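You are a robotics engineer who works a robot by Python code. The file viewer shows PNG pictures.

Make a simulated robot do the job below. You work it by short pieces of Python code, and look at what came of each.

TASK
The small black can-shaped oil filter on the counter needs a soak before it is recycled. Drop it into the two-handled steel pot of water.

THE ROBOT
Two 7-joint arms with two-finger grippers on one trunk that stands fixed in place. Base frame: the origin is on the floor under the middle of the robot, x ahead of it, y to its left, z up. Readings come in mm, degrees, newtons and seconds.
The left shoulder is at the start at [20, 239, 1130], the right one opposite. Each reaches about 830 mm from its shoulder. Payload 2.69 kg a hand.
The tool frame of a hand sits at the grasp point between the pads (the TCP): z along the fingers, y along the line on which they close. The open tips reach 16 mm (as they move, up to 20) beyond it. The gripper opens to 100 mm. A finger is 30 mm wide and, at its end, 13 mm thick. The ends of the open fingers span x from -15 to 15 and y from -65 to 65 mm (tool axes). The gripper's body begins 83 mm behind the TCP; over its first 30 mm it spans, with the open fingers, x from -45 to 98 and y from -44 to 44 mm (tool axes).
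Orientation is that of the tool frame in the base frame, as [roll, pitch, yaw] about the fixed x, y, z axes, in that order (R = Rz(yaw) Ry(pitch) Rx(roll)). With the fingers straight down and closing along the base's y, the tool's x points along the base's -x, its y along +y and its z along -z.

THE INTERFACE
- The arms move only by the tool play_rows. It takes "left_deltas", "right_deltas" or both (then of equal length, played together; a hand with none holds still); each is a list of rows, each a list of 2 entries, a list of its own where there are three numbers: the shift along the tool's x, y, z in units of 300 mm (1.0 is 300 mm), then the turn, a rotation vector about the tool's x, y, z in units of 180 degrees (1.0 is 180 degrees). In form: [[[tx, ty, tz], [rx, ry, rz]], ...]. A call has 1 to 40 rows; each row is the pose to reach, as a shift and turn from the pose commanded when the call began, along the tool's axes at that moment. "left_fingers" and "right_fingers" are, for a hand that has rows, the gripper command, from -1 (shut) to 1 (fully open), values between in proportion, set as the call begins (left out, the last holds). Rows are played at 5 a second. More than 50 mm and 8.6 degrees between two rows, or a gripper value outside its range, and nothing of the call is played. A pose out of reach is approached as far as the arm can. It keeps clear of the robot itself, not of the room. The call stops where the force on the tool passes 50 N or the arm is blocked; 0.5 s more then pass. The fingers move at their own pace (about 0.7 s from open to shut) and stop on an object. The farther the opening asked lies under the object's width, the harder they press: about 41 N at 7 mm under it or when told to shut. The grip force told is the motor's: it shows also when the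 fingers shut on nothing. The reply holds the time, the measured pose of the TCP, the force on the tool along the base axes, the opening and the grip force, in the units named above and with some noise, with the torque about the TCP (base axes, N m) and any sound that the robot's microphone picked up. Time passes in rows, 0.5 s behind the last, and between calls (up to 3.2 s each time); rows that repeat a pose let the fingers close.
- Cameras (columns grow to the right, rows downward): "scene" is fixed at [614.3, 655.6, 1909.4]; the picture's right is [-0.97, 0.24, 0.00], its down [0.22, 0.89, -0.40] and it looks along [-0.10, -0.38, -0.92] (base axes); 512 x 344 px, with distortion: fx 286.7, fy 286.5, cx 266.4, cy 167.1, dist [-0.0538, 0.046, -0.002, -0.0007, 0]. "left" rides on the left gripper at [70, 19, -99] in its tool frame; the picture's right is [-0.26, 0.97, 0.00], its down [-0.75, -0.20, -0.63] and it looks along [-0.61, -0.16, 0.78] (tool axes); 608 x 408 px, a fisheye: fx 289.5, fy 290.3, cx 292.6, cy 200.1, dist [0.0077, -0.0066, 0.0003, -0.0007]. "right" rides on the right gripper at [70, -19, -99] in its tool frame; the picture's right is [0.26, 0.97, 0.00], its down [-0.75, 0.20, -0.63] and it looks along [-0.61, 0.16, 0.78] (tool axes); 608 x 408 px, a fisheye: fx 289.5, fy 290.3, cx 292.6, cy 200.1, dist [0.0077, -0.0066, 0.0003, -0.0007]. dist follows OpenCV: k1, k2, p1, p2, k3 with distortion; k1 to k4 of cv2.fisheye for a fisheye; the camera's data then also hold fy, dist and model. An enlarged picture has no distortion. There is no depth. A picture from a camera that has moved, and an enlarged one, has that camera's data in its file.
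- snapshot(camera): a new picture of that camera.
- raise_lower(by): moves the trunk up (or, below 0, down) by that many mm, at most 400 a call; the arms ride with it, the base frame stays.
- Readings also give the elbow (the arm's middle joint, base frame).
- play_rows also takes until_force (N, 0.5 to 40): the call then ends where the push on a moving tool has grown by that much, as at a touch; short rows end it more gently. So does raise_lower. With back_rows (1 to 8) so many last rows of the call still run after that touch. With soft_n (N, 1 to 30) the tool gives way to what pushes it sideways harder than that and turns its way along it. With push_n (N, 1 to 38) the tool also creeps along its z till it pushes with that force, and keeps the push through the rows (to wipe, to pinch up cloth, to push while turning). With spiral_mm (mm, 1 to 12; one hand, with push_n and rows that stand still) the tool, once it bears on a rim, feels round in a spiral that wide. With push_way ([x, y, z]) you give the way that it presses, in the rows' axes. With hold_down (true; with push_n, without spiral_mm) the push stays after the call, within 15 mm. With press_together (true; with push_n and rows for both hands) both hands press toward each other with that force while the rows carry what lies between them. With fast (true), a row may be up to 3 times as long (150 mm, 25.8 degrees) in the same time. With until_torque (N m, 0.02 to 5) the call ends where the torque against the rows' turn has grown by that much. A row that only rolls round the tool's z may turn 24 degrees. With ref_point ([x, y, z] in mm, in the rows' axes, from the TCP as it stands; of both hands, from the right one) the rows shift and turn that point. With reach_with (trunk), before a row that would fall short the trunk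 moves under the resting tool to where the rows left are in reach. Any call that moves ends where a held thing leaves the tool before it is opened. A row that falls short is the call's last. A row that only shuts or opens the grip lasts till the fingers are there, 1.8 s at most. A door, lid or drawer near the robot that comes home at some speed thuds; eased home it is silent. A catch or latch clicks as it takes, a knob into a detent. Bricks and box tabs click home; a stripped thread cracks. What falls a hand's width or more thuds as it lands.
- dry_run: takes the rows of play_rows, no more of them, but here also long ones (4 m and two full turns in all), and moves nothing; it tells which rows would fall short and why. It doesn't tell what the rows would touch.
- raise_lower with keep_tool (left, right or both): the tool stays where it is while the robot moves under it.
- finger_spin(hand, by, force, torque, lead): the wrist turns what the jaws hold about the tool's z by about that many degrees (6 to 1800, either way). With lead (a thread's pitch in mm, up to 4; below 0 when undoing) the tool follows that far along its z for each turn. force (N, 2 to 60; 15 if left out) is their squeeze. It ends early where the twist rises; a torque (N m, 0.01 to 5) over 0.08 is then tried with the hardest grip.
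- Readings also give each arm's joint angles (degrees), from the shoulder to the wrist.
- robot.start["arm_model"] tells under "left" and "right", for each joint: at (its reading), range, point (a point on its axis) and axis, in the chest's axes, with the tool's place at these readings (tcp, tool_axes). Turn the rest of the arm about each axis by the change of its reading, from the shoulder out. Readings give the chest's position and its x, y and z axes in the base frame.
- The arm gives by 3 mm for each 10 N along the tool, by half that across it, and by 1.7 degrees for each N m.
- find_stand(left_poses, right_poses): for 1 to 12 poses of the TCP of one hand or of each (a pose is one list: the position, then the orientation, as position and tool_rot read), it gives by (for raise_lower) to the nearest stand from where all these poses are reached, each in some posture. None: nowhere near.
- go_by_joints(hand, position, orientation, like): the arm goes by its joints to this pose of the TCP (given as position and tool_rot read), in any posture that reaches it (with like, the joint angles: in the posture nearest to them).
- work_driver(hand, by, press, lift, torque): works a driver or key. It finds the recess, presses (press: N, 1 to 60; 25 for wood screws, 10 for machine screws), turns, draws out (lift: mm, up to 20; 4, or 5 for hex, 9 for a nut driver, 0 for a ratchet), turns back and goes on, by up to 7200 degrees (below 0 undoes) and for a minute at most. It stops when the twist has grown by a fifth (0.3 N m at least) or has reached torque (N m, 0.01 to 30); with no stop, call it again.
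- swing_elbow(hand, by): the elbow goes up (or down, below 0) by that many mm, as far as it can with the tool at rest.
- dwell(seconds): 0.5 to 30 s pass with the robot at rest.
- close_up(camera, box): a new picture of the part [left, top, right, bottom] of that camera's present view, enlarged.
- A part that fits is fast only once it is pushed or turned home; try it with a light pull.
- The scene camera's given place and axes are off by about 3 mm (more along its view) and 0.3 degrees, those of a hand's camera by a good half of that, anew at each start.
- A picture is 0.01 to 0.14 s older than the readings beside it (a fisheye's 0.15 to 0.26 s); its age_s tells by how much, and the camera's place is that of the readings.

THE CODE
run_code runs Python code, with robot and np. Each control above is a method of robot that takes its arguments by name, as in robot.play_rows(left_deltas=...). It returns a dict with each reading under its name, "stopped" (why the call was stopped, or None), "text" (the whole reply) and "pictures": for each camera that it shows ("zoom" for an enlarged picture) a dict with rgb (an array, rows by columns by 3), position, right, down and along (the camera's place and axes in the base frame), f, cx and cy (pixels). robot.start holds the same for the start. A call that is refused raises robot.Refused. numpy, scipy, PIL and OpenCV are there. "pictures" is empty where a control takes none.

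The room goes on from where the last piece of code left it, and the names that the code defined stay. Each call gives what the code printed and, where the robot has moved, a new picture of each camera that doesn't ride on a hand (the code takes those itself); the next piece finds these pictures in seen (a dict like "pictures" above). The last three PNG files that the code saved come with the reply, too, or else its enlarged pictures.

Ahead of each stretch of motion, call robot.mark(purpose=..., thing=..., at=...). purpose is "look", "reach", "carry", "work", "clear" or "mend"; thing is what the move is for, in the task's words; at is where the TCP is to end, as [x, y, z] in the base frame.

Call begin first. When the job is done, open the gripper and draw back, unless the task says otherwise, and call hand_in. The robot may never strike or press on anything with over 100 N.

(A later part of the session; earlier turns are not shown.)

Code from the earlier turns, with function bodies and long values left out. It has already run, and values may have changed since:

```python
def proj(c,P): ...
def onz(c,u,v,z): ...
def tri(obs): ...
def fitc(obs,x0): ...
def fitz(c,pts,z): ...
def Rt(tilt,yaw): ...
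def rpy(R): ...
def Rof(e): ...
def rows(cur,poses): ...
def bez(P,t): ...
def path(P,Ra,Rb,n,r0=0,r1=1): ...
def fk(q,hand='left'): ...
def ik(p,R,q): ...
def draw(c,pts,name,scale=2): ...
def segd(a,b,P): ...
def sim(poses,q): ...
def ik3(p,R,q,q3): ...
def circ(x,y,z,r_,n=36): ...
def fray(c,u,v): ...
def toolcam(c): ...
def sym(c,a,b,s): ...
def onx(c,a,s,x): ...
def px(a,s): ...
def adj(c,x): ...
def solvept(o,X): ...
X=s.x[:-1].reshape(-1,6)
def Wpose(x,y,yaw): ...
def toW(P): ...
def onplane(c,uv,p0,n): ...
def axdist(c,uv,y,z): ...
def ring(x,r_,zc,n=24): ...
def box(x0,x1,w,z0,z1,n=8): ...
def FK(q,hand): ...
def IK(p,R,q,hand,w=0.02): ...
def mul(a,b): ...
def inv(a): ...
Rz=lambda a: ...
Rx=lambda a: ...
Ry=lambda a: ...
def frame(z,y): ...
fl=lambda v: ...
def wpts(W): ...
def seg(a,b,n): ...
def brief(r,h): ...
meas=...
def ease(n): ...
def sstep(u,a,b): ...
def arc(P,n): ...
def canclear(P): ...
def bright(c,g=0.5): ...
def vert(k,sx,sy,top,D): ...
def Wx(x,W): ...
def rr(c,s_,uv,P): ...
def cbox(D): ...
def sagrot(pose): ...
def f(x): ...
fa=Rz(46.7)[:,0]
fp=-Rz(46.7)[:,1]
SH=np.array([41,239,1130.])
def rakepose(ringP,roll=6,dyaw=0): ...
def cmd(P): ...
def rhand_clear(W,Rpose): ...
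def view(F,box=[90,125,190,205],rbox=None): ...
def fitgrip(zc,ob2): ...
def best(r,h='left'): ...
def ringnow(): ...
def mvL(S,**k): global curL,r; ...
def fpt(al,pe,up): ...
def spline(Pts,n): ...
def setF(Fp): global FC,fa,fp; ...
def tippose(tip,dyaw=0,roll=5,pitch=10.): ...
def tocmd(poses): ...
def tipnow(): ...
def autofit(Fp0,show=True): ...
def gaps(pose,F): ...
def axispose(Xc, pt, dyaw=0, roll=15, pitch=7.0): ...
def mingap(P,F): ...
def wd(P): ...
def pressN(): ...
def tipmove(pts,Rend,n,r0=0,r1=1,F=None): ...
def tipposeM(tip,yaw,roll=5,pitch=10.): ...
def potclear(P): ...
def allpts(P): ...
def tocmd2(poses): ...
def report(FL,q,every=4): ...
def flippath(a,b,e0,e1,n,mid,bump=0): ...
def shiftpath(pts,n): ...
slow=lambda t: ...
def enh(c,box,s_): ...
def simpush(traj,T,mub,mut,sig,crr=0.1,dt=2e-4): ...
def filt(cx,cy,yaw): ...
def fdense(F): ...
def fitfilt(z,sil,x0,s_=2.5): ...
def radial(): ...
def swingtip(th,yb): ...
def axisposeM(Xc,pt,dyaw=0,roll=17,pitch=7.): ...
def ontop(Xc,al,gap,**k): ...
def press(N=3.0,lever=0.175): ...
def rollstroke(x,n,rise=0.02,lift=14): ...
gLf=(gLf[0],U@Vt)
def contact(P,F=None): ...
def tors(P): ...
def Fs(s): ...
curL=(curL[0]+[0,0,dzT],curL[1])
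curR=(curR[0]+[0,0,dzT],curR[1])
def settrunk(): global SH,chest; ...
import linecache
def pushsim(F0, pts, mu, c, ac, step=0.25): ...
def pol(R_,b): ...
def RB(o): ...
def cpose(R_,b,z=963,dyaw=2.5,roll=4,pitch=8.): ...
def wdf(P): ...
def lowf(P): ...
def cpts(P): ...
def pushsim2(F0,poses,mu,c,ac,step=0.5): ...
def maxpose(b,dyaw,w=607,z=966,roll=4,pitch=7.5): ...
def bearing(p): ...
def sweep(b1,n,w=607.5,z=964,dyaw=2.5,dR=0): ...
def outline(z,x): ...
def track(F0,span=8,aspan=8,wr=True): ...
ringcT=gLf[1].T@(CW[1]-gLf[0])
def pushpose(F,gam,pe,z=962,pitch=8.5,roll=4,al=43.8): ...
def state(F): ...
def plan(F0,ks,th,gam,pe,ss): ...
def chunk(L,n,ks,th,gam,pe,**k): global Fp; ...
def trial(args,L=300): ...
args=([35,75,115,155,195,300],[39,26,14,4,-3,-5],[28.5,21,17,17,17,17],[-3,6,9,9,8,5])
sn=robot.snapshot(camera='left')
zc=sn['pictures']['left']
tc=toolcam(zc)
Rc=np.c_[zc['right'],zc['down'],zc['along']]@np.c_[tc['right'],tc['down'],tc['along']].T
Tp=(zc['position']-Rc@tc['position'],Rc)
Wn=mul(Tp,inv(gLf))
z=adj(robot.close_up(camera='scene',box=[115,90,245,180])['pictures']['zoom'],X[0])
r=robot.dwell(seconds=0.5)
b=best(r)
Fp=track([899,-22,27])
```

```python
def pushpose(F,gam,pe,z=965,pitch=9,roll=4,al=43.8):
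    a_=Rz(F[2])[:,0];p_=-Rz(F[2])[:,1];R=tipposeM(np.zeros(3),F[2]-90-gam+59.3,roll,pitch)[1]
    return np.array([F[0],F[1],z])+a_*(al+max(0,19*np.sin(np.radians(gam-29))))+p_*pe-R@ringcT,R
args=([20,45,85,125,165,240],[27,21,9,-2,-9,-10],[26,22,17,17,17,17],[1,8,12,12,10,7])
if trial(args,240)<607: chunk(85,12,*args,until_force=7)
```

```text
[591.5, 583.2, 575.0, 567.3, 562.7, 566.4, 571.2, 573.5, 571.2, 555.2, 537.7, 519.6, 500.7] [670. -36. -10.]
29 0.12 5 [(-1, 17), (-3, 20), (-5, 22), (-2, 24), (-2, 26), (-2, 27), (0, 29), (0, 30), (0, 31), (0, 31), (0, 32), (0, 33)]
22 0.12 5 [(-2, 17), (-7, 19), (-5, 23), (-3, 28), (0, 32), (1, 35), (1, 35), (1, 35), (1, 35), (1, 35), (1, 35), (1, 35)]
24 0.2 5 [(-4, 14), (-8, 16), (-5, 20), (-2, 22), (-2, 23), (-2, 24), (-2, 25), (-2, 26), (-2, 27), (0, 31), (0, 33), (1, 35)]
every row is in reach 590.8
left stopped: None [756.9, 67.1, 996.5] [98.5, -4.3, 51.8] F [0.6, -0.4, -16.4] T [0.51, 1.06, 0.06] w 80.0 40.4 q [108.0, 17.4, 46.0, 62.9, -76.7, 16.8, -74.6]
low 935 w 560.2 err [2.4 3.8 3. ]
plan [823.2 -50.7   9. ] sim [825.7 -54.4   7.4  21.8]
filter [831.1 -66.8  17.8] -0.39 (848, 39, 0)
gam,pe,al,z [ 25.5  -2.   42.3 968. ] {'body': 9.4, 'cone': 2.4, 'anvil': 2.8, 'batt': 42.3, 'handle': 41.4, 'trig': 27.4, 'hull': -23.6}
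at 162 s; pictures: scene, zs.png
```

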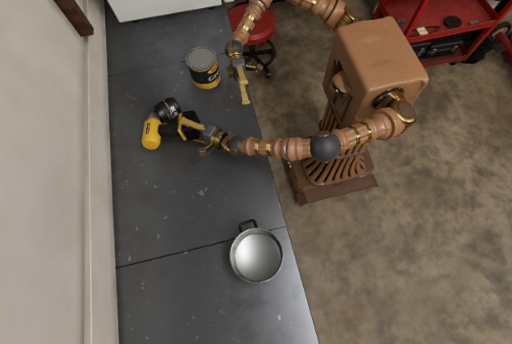

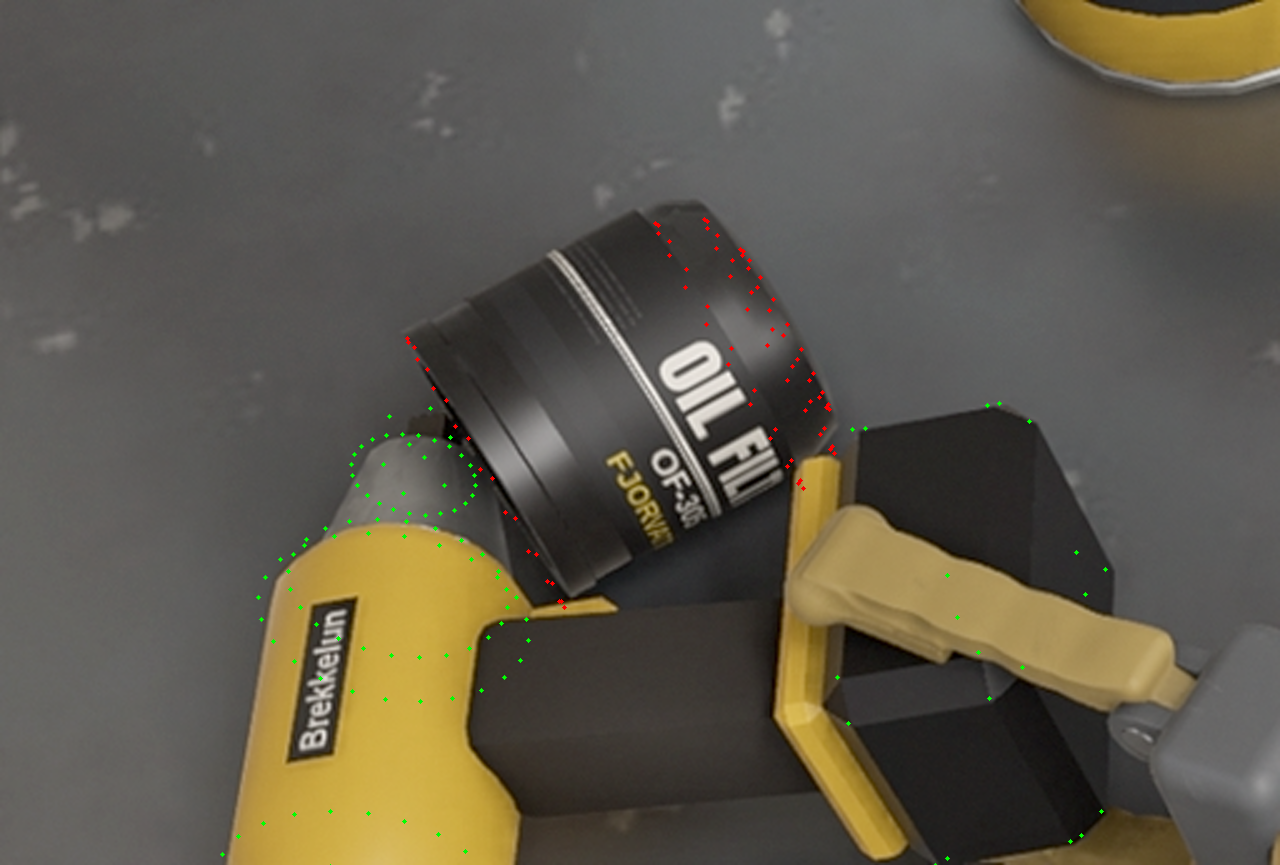

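```python
Fp[:2]+=fp[:2]*2.5;setF(Fp)
args=([12,30,60,100,170],[16.5,10,0,-11,-22],[25,24,21,18,17],[7,13,14,13,11])
if trial(args,160)<606: chunk(55,10,*args,until_force=7)
```

```text
[565.0, 564.4, 572.2, 573.0, 573.4, 573.2, 572.4, 570.6, 566.2] [676. -58. -21.]
29 0.12 5 [(-4, 25), (-8, 26), (-4, 31), (-1, 36), (0, 38), (1, 39), (1, 39), (1, 40)]
22 0.12 5 [(-8, 23), (-8, 27), (-3, 35), (-1, 39), (0, 40), (1, 41), (1, 41), (1, 41)]
24 0.2 5 [(-9, 21), (-8, 25), (-7, 27), (-2, 32), (0, 36), (1, 38), (1, 39), (1, 40)]
every row is in reach 572.9
left stopped: None [740.8, 50.2, 997.2] [99.2, -3.9, 39.5] F [1.0, -0.3, -16.4] T [0.67, 0.93, 0.02] w 80.0 40.6 q [110.2, 12.9, 34.8, 57.9, -102.0, 30.7, -42.6]
low 934 w 572.3 err [3.3 1.7 0.5]
plan [778.  -79.4   1.6] sim [780.7 -77.5  -2.8  29.4]
filter [782.  -86.4   6. ] -0.34 (810, 30, 0)
gam,pe,al,z [ 26.    8.6  42.8 965.5] {'body': 9.5, 'cone': 2.8, 'anvil': 3.1, 'batt': 33.2, 'handle': 31.9, 'trig': 17.9, 'hull': -26.8}
at 165 s; pictures: scene, zs.png
```

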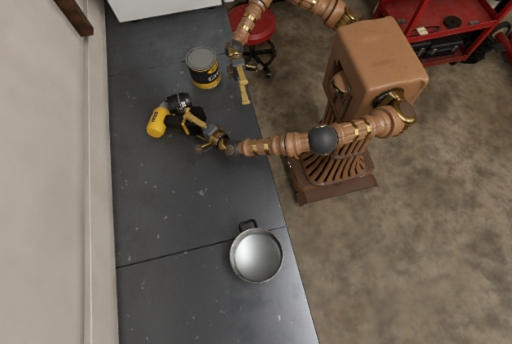

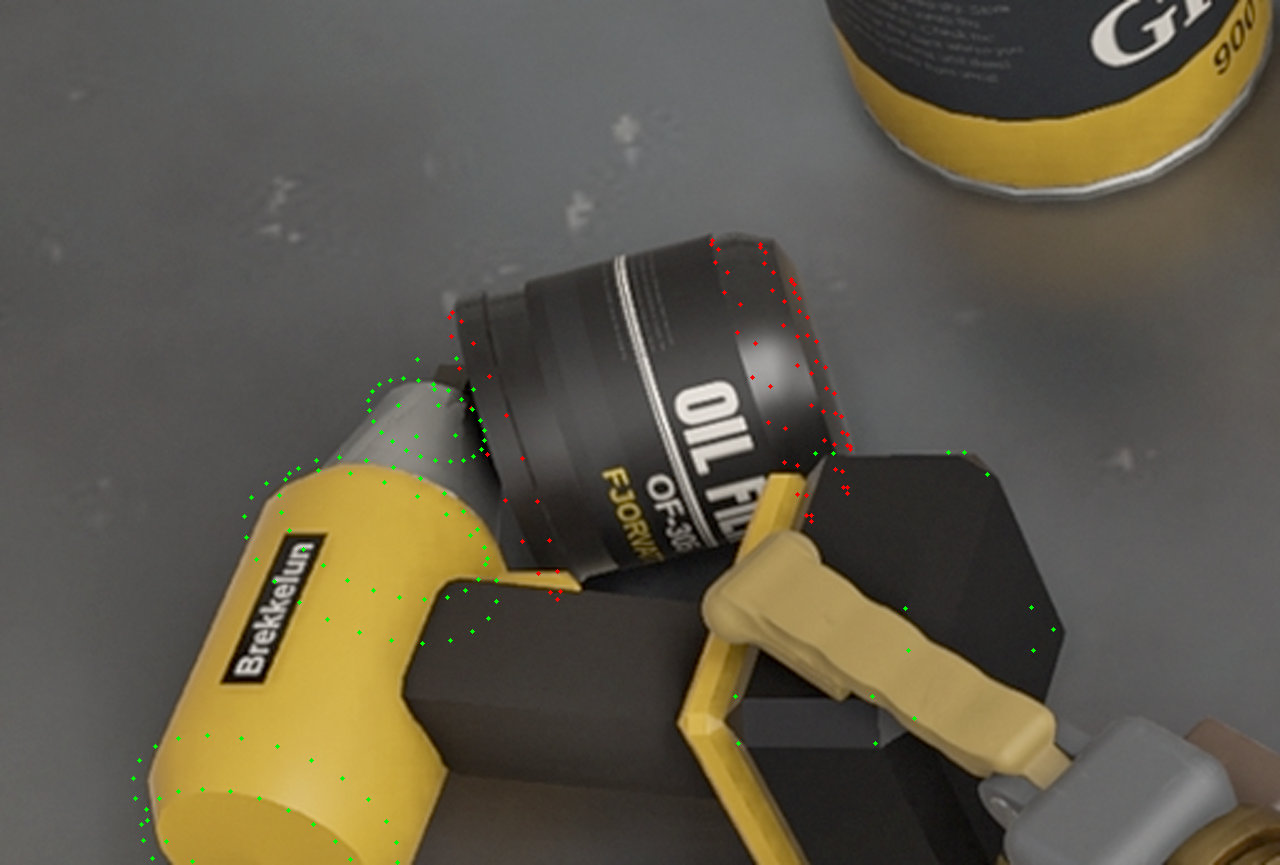

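```python
Fp[:2]+=fp[:2]*2.5;setF(Fp)
args=([12,30,55,85,120],[2.5,-4,-13,-21,-25],[26,26,26,26,26],[11,12,12,10,7])
if trial(args,120)<603: chunk(55,10,*args,until_force=7)
print(potclear(allpts(best(r))),canclear(allpts(best(r))),r['left_elbow'],best(r)[0]-205*best(r)[1][:,2])
```

```text
[577.4, 590.4, 610.9, 630.2, 643.9, 645.0, 638.4] [667. -63. -25.]
29 0.12 5 [(-7, 25), (-11, 25), (-11, 28), (-9, 32), (-8, 36), (-8, 38)]
22 0.12 5 [(-11, 24), (-11, 28), (-8, 35), (-8, 38), (-8, 40), (-8, 42)]
24 0.2 5 [(-10, 24), (-11, 26), (-12, 28), (-9, 33), (-8, 37), (-8, 40)]
183 144.52385689241436 [325.4, 295.9, 1153.8] [ 609.98213434  204.25834196 1031.87188088]
at 165 s; pictures: none, as the robot has not moved
```

```python
args=([12,30,60,90,125],[3.5,-1,-9,-17,-25],[26,25,24,23,23],[10,12,12,12,10])
if trial(args,120)<604: chunk(60,10,*args,until_force=7)
print(potclear(allpts(best(r))),canclear(allpts(best(r))),r['left_elbow'],best(r)[0]-205*best(r)[1][:,2])
```

```text
[577.4, 578.9, 580.6, 586.4, 592.4, 601.0, 609.5] [665. -70. -24.]
29 0.12 5 [(-8, 25), (-10, 26), (-7, 30), (-5, 35), (-5, 39), (-5, 40)]
22 0.12 5 [(-11, 24), (-8, 30), (-6, 36), (-5, 40), (-5, 43), (-5, 44)]
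24 0.2 5 [(-10, 24), (-10, 26), (-7, 31), (-5, 37), (-5, 41), (-5, 43)]
every row is in reach 586.4
left stopped: None [716.3, 50.9, 994.5] [99.3, -3.9, 25.5] F [-0.3, 0.2, -16.5] T [0.88, 0.76, -0.01] w 80.0 40.4 q [108.4, 11.1, 28.3, 49.3, -114.0, 49.4, -29.4]
low 932 w 588.8 err [ 1.4  1.  -1.6]
plan [722.4 -87.7  -9. ] sim [726.4 -82.9 -16.   29.7]
filter [718.2 -81.4 -11.2] -0.22 (750, 14, 0)
gam,pe,al,z [ 22.8  14.5  50.8 963.4] {'body': 14.1, 'cone': 10.1, 'anvil': 9.5, 'batt': 25.2, 'handle': 28.1, 'trig': 14.1, 'hull': -27.9}
157 83.2181470365675 [334.4, 285.5, 1138.0] [ 627.40940423  232.60271238 1030.38846029]
at 168 s; pictures: scene, zs.png
```

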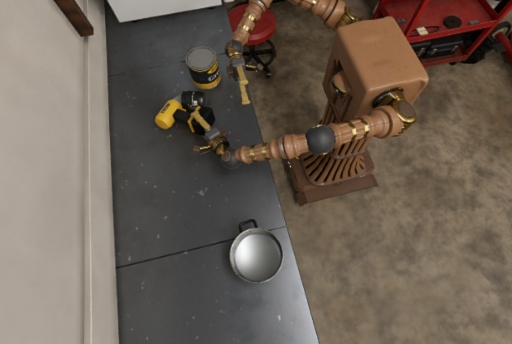

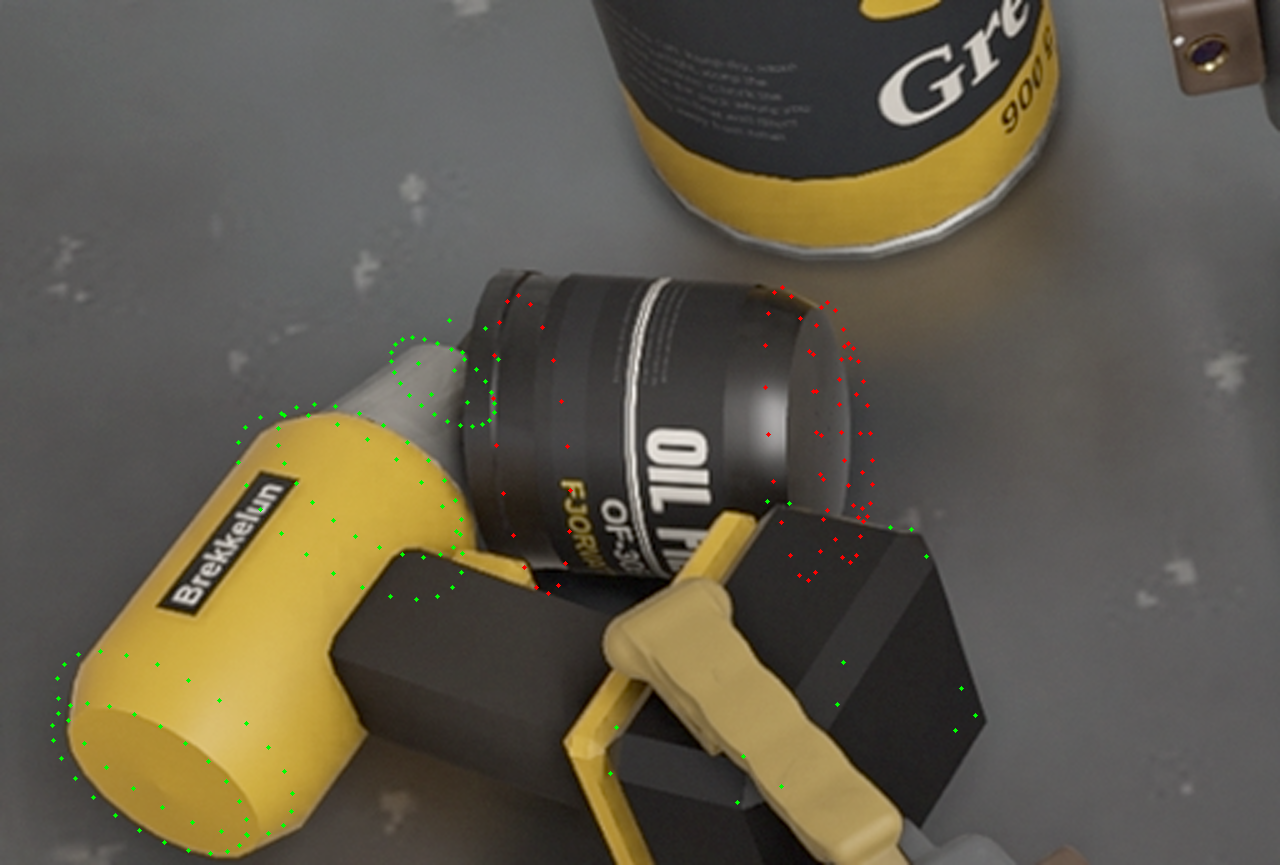

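```python
zA=autofit([726.4,-82.9,-16],show=False)
Fp,res=fitfilt(zA,[(500,271),(530,271),(575,275),(670,279),(755,284),(810,303),(835,330),(848,400),(846,480),(600,572),(660,575),(467,350),(462,440)],[724,-88,-10]);print(Fp,res);setF(Fp);print(np.round(state(Fp),1),gaps(best(r),Fp))
args=([20,45,70,80],[Fp[2]-5,-20.5,-24,-24.5],[24,23,22,22],[10,10,9,9])
if abs(res).max()<5 and trial(args,80)<606: chunk(70,11,*args,until_force=7)
print(potclear(allpts(best(r))),canclear(allpts(best(r))),r['left_elbow'],best(r)[0]-205*best(r)[1][:,2])
```

```text
[723.8403489  -86.26675013 -18.05585195] [-0.1 -0.4 -0.8  0.   0.2  0.   1.6 -0.3 -0.6 -0.3 -0.3  0.1  0.6]
[ 16.    5.4  45.2 963.4] {'body': 4.6, 'cone': 5.2, 'anvil': 7.7, 'batt': 26.7, 'handle': 32.0, 'trig': 18.0, 'hull': -27.4}
[592.3, 650.5, 614.0, 600.1, 592.4] [650. -56. -24.]
29 0.12 5 [(-6, 25), (-9, 26), (-6, 30), (-5, 33)]
22 0.12 5 [(-8, 24), (-9, 28), (-5, 33), (-4, 37)]
24 0.2 5 [(-8, 24), (-9, 26), (-5, 30), (-4, 35)]
157 83.2181470365675 [334.4, 285.5, 1138.0] [ 627.40940423  232.60271238 1030.38846029]
at 168 s; pictures: 389_zoom.png
```

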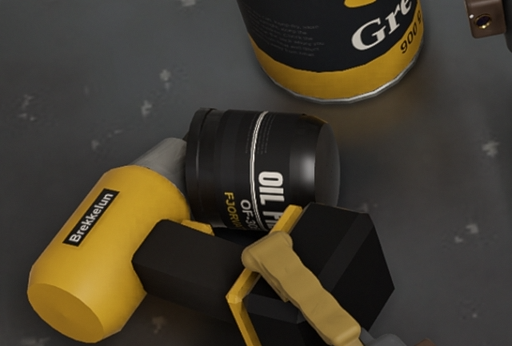

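```python
args=([20,45,70,80],[-20,-23,-25,-25.5],[17,18,19,19],[6,6,6,6])
if trial(args,80)<604: chunk(72,11,*args,until_force=7)
print(potclear(allpts(best(r))),canclear(allpts(best(r))),r['left_elbow'],best(r)[0]-205*best(r)[1][:,2])
```

```text
[592.3, 590.5, 591.2, 589.8, 580.8] [650. -56. -25.]
29 0.12 5 [(-2, 24), (-3, 25), (-4, 27), (-2, 30)]
22 0.12 5 [(-2, 25), (-3, 27), (-2, 30), (-2, 32)]
24 0.2 5 [(-2, 25), (-3, 26), (-4, 27), (-2, 30)]
every row is in reach 592.1
left stopped: None [675.9, 79.8, 994.9] [98.9, -3.6, 14.6] F [0.6, -1.0, -15.6] T [0.99, 0.49, 0.08] w 80.0 40.8 q [109.6, 14.7, 25.1, 50.8, -118.9, 63.4, -28.7]
low 933 w 585.9 err [ 0.2  0.2 -0.1]
plan [657.  -59.5 -25.1] sim [660.5 -54.1 -27.3  29.2]
filter [657.2 -53.4 -29. ] -0.23 (683, -4, 0)
gam,pe,al,z [ 15.9   8.2  47.  964.9] {'body': 5.8, 'cone': 7.0, 'anvil': 9.2, 'batt': 24.3, 'handle': 30.0, 'trig': 16.0, 'hull': -27.3}
118 57.61797494633613 [328.8, 309.4, 1144.4] [ 623.35944726  275.12595753 1029.49822347]
at 171 s; pictures: scene, zs.png
```

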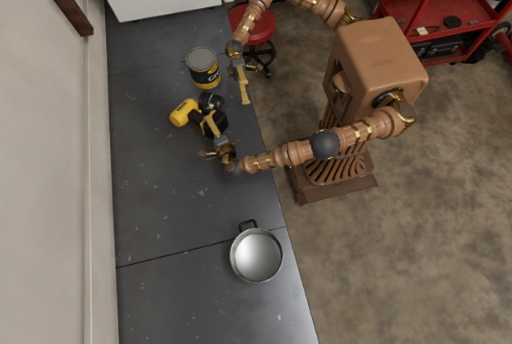

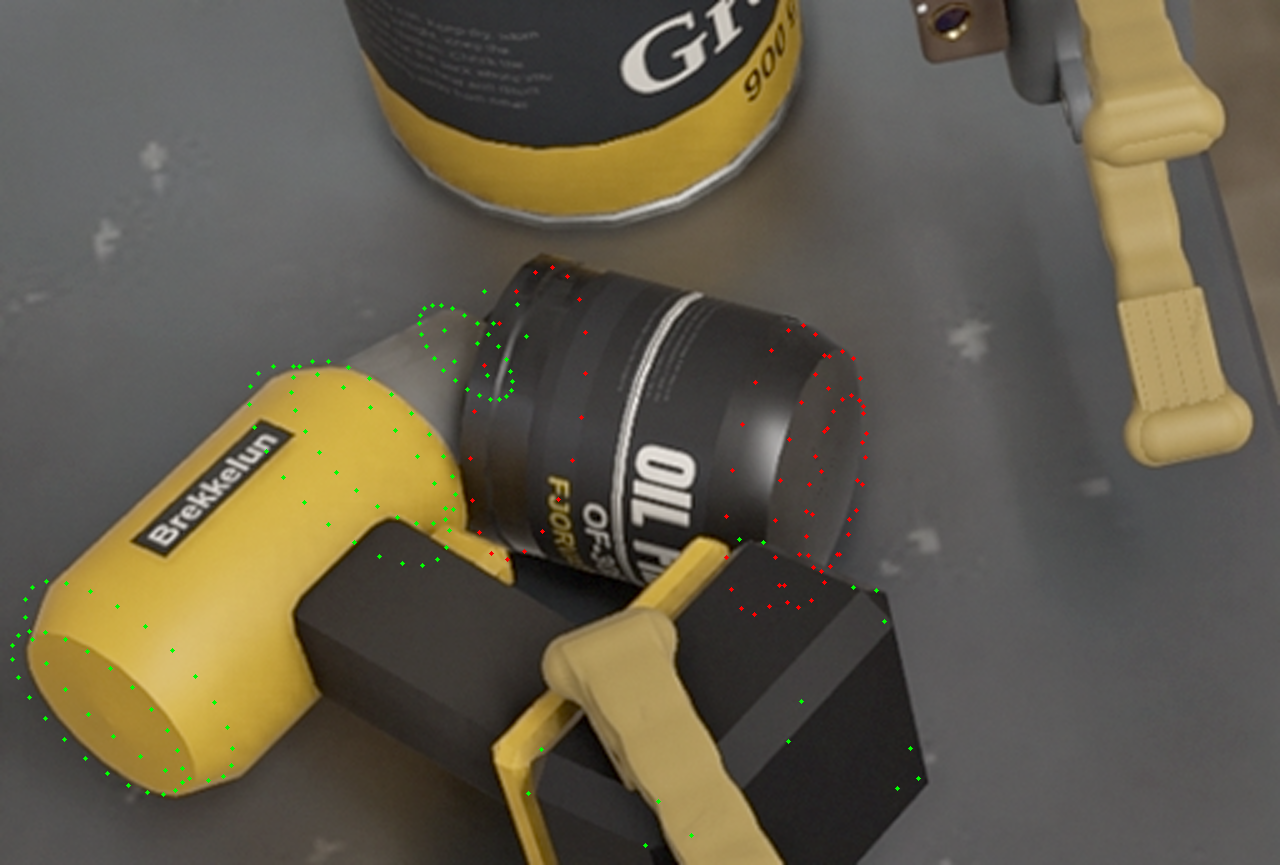

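```python
zA=autofit([660.5,-54.1,-27.3],show=False)
Fp,res=fitfilt(zA,[(540,254),(570,257),(610,271),(700,292),(790,315),(840,347),(860,380),(858,460),(835,540),(560,563),(630,581),(495,305),(462,400)],Fp);print(Fp,res);setF(Fp)
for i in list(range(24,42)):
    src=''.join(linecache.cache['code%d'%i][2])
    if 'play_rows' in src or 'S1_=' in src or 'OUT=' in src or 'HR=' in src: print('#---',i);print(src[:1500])
```

```text
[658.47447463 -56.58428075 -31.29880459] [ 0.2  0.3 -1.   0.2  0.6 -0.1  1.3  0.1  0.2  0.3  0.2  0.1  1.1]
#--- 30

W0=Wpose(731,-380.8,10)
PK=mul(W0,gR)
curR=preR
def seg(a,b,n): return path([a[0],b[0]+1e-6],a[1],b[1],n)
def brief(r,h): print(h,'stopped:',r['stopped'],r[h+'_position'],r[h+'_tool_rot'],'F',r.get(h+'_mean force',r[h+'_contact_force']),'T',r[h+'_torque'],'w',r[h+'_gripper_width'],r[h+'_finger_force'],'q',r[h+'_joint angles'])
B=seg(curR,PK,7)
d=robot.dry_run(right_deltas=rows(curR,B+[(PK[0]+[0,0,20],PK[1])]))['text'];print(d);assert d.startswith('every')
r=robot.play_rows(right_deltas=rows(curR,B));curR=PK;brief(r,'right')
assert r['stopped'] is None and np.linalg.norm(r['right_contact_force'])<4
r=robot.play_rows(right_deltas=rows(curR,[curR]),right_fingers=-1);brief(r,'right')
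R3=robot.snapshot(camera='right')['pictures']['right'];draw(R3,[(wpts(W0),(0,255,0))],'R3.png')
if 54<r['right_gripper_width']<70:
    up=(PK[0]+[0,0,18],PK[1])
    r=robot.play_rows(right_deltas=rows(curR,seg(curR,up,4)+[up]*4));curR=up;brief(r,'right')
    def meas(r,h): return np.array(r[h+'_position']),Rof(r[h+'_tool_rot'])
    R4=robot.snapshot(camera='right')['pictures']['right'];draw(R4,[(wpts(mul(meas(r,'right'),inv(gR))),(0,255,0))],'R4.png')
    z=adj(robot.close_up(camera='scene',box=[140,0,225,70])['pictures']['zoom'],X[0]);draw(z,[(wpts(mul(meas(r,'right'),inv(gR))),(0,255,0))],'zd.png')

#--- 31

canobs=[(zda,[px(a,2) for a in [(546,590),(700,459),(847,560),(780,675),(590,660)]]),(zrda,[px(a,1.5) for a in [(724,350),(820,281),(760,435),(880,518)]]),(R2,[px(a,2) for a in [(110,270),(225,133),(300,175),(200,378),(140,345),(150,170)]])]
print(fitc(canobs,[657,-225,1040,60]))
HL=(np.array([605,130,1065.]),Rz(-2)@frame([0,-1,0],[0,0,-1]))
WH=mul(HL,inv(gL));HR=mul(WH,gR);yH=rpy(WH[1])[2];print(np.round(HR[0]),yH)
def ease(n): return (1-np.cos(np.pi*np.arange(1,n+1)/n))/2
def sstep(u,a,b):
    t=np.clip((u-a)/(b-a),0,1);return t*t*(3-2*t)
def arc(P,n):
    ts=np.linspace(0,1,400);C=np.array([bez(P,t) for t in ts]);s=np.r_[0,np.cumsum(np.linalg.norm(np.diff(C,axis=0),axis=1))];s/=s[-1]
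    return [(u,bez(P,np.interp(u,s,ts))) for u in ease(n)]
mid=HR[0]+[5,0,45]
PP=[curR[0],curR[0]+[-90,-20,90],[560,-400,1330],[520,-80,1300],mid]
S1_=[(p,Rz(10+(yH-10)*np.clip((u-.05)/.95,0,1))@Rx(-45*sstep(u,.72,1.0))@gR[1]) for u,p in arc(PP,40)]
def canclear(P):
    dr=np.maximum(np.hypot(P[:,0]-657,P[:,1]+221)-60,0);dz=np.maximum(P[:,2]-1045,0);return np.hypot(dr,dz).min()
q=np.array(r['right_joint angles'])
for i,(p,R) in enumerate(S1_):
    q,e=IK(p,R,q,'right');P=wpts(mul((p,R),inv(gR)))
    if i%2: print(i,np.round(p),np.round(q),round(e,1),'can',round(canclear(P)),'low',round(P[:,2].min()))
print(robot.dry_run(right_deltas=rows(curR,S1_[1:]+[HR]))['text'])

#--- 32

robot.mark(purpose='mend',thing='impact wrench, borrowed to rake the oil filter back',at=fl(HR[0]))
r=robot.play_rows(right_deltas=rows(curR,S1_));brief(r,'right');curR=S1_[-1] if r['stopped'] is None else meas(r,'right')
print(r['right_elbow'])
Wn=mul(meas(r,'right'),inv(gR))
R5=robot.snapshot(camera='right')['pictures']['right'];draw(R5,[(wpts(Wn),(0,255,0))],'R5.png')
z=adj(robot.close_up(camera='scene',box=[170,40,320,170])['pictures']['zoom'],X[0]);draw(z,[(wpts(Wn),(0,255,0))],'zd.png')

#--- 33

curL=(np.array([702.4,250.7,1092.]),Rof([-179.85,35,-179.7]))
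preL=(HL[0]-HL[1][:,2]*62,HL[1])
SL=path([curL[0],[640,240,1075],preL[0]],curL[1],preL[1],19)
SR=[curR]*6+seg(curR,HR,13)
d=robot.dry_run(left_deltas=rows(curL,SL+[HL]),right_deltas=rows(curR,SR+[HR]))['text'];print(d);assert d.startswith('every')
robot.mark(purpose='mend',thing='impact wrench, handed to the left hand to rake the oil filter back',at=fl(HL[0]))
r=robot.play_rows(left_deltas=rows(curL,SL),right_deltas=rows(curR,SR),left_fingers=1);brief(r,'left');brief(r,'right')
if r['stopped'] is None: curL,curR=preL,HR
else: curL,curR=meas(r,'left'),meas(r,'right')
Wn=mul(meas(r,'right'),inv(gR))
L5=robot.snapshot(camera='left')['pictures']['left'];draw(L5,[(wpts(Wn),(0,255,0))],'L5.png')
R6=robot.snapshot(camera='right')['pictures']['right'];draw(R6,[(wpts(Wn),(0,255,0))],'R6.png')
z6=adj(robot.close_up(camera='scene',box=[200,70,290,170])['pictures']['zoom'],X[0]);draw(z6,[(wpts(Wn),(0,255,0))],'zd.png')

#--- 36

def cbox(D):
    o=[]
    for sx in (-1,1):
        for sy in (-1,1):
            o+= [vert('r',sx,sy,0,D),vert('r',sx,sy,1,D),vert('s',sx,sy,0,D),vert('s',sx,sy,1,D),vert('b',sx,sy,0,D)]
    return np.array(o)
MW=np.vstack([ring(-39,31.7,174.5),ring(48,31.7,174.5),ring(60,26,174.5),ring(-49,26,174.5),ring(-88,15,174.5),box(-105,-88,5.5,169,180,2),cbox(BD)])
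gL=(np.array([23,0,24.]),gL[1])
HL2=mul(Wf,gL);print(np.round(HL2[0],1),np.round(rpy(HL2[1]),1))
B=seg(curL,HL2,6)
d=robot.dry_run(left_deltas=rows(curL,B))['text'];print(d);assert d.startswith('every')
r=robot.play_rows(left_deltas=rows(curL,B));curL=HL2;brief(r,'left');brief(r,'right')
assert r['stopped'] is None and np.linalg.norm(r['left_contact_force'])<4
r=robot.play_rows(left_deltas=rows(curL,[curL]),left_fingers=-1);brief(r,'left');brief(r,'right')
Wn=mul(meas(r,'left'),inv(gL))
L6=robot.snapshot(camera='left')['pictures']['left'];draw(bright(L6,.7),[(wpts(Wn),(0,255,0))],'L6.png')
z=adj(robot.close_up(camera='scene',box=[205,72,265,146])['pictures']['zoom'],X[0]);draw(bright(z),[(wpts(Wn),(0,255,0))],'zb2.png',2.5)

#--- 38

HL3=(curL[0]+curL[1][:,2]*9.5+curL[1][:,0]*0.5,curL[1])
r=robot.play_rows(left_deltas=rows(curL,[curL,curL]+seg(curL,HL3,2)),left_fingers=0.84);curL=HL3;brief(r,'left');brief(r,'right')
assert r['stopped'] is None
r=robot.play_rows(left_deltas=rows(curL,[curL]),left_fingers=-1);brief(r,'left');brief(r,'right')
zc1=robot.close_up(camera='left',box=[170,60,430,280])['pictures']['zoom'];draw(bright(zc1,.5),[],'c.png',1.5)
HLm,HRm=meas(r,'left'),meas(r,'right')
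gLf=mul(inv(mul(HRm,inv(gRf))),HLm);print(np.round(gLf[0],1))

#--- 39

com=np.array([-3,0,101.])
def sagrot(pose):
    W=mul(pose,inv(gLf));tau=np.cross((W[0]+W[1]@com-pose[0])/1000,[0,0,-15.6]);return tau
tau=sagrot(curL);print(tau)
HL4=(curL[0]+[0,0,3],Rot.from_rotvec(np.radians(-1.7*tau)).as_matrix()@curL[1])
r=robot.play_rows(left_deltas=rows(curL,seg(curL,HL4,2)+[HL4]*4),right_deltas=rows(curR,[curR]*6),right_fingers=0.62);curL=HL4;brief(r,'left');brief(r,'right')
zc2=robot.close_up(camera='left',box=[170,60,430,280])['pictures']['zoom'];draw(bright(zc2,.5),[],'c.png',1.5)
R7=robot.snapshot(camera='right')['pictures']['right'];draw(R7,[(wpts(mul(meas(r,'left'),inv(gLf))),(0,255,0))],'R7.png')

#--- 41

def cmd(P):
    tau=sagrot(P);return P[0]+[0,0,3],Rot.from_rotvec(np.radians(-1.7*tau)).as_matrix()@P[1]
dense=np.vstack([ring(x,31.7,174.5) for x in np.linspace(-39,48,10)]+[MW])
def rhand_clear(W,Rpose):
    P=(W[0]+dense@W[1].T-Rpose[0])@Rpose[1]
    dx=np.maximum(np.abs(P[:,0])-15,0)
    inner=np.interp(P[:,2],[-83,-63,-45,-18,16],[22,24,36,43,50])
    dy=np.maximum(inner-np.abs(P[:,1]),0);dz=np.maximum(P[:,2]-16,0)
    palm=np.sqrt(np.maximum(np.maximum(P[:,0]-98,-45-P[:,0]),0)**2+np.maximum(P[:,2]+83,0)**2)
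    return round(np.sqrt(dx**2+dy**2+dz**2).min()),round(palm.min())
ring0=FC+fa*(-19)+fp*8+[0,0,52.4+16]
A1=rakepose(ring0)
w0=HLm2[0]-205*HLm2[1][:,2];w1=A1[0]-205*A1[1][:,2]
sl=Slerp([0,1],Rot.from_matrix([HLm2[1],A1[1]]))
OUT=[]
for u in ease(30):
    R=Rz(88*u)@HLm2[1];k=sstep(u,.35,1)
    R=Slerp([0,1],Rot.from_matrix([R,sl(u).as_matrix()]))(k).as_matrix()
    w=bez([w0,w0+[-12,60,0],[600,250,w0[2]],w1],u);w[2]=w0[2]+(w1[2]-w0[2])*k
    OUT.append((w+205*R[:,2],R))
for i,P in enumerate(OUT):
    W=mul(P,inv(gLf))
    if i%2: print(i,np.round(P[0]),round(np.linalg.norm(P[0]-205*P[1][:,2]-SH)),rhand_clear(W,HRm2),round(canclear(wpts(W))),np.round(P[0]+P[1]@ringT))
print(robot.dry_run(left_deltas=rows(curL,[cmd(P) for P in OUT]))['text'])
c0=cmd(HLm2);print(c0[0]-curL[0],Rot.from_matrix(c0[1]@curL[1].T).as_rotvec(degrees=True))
at 171 s; pictures: 394_zoom.png
```

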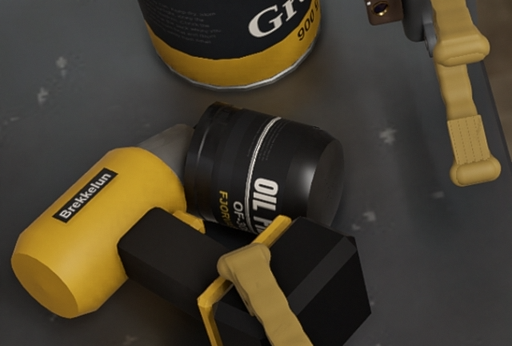

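```python
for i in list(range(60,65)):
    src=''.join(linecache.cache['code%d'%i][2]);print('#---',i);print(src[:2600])
for n in ('HR','HRm','HLm2','PK','preR','W0','gR','gRf','FLa'):
    v=globals()[n];print(n,np.round(v[0],1),np.round(rpy(v[1]),1))
```

```text
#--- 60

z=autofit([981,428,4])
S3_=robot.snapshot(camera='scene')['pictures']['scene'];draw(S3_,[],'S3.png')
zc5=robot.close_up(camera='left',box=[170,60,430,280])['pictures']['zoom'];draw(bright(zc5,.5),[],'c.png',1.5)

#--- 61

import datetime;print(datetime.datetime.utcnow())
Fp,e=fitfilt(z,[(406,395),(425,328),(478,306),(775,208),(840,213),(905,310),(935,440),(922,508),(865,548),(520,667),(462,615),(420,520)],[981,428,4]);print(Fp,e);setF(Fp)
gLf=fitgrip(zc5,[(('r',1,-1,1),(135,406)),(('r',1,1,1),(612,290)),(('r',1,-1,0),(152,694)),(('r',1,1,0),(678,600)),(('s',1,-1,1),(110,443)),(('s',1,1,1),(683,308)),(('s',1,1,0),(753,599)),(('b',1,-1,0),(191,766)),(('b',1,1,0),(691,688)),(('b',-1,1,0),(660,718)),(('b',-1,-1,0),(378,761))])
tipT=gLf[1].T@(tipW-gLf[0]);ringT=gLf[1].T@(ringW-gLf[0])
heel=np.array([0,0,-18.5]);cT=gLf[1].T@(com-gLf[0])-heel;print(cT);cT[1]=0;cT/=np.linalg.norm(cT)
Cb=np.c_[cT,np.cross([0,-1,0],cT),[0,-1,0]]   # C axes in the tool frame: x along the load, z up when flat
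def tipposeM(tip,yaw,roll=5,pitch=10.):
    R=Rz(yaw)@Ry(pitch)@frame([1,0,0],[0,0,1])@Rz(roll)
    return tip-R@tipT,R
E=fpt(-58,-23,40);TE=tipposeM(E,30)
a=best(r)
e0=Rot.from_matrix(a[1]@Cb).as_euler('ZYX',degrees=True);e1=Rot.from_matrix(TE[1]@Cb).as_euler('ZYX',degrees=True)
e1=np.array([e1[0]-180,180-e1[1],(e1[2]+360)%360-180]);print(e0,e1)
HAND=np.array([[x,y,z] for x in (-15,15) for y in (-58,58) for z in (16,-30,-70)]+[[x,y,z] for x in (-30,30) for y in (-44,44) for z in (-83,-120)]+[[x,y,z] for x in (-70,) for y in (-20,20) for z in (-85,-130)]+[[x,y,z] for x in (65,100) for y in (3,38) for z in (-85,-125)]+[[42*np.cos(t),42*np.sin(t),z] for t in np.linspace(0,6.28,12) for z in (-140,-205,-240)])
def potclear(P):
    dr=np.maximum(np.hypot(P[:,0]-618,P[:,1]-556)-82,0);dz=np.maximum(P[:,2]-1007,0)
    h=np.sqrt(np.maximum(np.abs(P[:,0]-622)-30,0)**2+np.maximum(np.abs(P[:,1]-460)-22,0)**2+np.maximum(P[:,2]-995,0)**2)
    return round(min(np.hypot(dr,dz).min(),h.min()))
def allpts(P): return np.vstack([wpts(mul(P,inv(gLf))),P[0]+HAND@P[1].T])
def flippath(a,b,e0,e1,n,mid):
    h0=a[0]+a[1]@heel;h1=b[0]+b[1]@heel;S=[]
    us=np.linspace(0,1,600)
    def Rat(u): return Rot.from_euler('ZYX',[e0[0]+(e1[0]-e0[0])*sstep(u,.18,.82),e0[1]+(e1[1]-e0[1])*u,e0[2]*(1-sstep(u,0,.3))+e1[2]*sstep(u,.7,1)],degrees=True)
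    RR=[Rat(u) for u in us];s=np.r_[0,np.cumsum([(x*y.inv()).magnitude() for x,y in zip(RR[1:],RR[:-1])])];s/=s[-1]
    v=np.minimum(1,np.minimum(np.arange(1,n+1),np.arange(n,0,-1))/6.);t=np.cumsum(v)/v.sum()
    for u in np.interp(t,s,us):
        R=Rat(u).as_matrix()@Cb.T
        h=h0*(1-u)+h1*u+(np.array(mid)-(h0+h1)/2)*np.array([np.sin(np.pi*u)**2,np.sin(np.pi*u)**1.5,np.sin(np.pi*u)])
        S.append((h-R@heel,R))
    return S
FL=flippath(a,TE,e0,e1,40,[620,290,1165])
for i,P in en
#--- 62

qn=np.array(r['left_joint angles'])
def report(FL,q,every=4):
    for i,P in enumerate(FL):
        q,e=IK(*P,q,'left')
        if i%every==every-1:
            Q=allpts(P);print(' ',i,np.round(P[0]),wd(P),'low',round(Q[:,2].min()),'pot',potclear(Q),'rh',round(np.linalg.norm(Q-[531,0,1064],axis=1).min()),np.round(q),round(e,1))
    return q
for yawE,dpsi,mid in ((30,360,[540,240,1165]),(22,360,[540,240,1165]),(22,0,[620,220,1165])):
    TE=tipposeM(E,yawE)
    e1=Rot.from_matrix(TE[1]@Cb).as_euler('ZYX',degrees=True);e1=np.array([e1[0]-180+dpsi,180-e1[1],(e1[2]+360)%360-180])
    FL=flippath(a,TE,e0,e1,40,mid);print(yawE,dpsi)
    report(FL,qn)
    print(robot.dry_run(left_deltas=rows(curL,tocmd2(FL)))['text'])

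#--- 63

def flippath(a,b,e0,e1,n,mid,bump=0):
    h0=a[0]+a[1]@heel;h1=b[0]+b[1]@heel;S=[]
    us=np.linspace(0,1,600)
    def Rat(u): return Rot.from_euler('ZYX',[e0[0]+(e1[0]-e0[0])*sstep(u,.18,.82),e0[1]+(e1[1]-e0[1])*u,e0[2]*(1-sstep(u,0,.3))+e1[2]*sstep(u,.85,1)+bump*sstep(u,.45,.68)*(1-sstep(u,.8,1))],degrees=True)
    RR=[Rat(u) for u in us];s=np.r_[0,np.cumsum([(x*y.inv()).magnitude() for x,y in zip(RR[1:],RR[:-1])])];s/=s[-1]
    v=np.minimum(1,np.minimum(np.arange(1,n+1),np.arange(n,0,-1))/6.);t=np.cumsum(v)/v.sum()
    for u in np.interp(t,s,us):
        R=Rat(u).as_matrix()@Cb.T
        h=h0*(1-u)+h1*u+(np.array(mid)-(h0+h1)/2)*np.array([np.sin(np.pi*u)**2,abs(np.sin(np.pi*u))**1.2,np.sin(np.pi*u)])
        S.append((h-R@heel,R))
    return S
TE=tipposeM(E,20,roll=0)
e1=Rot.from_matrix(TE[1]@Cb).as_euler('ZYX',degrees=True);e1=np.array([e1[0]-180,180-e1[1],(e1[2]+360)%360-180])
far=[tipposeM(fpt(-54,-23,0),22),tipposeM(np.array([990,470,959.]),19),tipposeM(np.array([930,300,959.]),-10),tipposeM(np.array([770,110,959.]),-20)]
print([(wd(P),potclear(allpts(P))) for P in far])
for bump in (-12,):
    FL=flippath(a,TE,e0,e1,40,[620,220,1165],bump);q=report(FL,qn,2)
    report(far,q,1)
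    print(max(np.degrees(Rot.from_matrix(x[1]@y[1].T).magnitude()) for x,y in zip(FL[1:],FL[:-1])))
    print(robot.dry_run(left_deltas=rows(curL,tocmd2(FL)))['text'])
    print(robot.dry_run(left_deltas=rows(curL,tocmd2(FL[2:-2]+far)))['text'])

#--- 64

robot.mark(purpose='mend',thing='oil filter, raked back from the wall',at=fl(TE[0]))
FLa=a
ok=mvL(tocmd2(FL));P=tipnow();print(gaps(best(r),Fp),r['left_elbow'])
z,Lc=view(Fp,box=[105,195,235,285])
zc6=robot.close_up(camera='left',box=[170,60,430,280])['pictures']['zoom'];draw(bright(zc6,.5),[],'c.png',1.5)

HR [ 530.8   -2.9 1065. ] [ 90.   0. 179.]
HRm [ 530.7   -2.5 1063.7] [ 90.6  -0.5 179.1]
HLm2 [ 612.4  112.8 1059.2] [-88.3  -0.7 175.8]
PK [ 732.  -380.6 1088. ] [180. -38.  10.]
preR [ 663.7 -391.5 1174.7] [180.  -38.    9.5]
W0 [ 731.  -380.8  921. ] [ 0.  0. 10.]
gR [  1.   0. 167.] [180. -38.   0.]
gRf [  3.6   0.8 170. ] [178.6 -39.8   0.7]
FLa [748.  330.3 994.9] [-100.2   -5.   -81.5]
at 171 s; pictures: none, as the robot has not moved
```

```python
P=tipnow();a=best(r)
pts=[P+fa*7-fp*3+[0,0,4],P+fa*9-fp*6+[0,0,24]]
print([(mingap((a[0]+p-P,a[1]),Fp),wdf((a[0]+p-P,a[1]))) for p in spline([P]+pts,5)],[mingap((a[0]+pts[-1]-P+[0,0,h],a[1]),Fp) for h in (10,20,40,90)],canclear(allpts((a[0]+pts[-1]-P,a[1]))))
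S=shiftpath(pts,5)
robot.mark(purpose='mend',thing='impact wrench, taken back to its place',at=fl(a[0]+pts[-1]-P+[0,0,90]))
ok=mvL(S)
if ok:
    r=robot.raise_lower(by=90);brief(r,'left');brief(r,'right');settrunk()
    curL=(curL[0]+[0,0,90],curL[1]);curR=(curR[0]+[0,0,90],curR[1])
tipnow();print(SH,meas(r,'left')[0],FK(np.array(r['left_joint angles']),'left')[0],curR[0])
zA=autofit(Fp)
zc9=robot.close_up(camera='left',box=[170,60,430,280])['pictures']['zoom'];draw(bright(zc9,.5),[(wpts(mul(best(r),inv(gLf))),(0,255,0))],'c.png',1.5)
```

```text
tip [ 693.3 -105.5  960.4] along 55.2 perp 23.7 up 1.1 anvil yaw -134.9 wrist 586 low 939
[(5.8, 588.8), (10.5, 593.4), (12.3, 595.0), (12.9, 595.6), (12.8, 595.6)] [13.3, 14.6, 25.4, 69.3] 62.13907264316674
every row is in reach
left stopped: None [685.2, 80.6, 1019.6] [98.9, -3.4, 14.4] F [0.7, -0.4, -15.3] T [1.01, 0.55, 0.03] w 80.0 40.4 q [110.0, 13.1, 24.0, 45.5, -119.2, 65.7, -23.7]
left stopped: None [686.8, 80.1, 1109.7] [98.8, -3.7, 14.7] F [0.1, -0.4, -15.3] T [1.0, 0.57, 0.01] w 80.0 40.4 q [110.3, 13.5, 24.4, 46.6, -119.3, 65.2, -24.6]
right stopped: None [528.7, -2.4, 1152.8] [90.1, -0.2, 179.3] F [-0.3, 0.8, 0.1] T [-0.01, 0.0, 0.04] w 99.5 0.0 q [115.8, 31.2, 51.5, 88.4, 45.2, -48.4, -30.7]
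tip [ 703.6 -105.  1073.2] along 63.7 perp 17.9 up 113.9 anvil yaw -134.9 wrist 593 low 1052
[  41.42279866  239.         1154.29632156] [ 686.8   80.1 1109.7] [ 685.16311985   80.51589835 1112.05827421] [ 530.80773734   -2.93422339 1151.000001  ]
at 175 s; pictures: scene, zs.png, c.png
```

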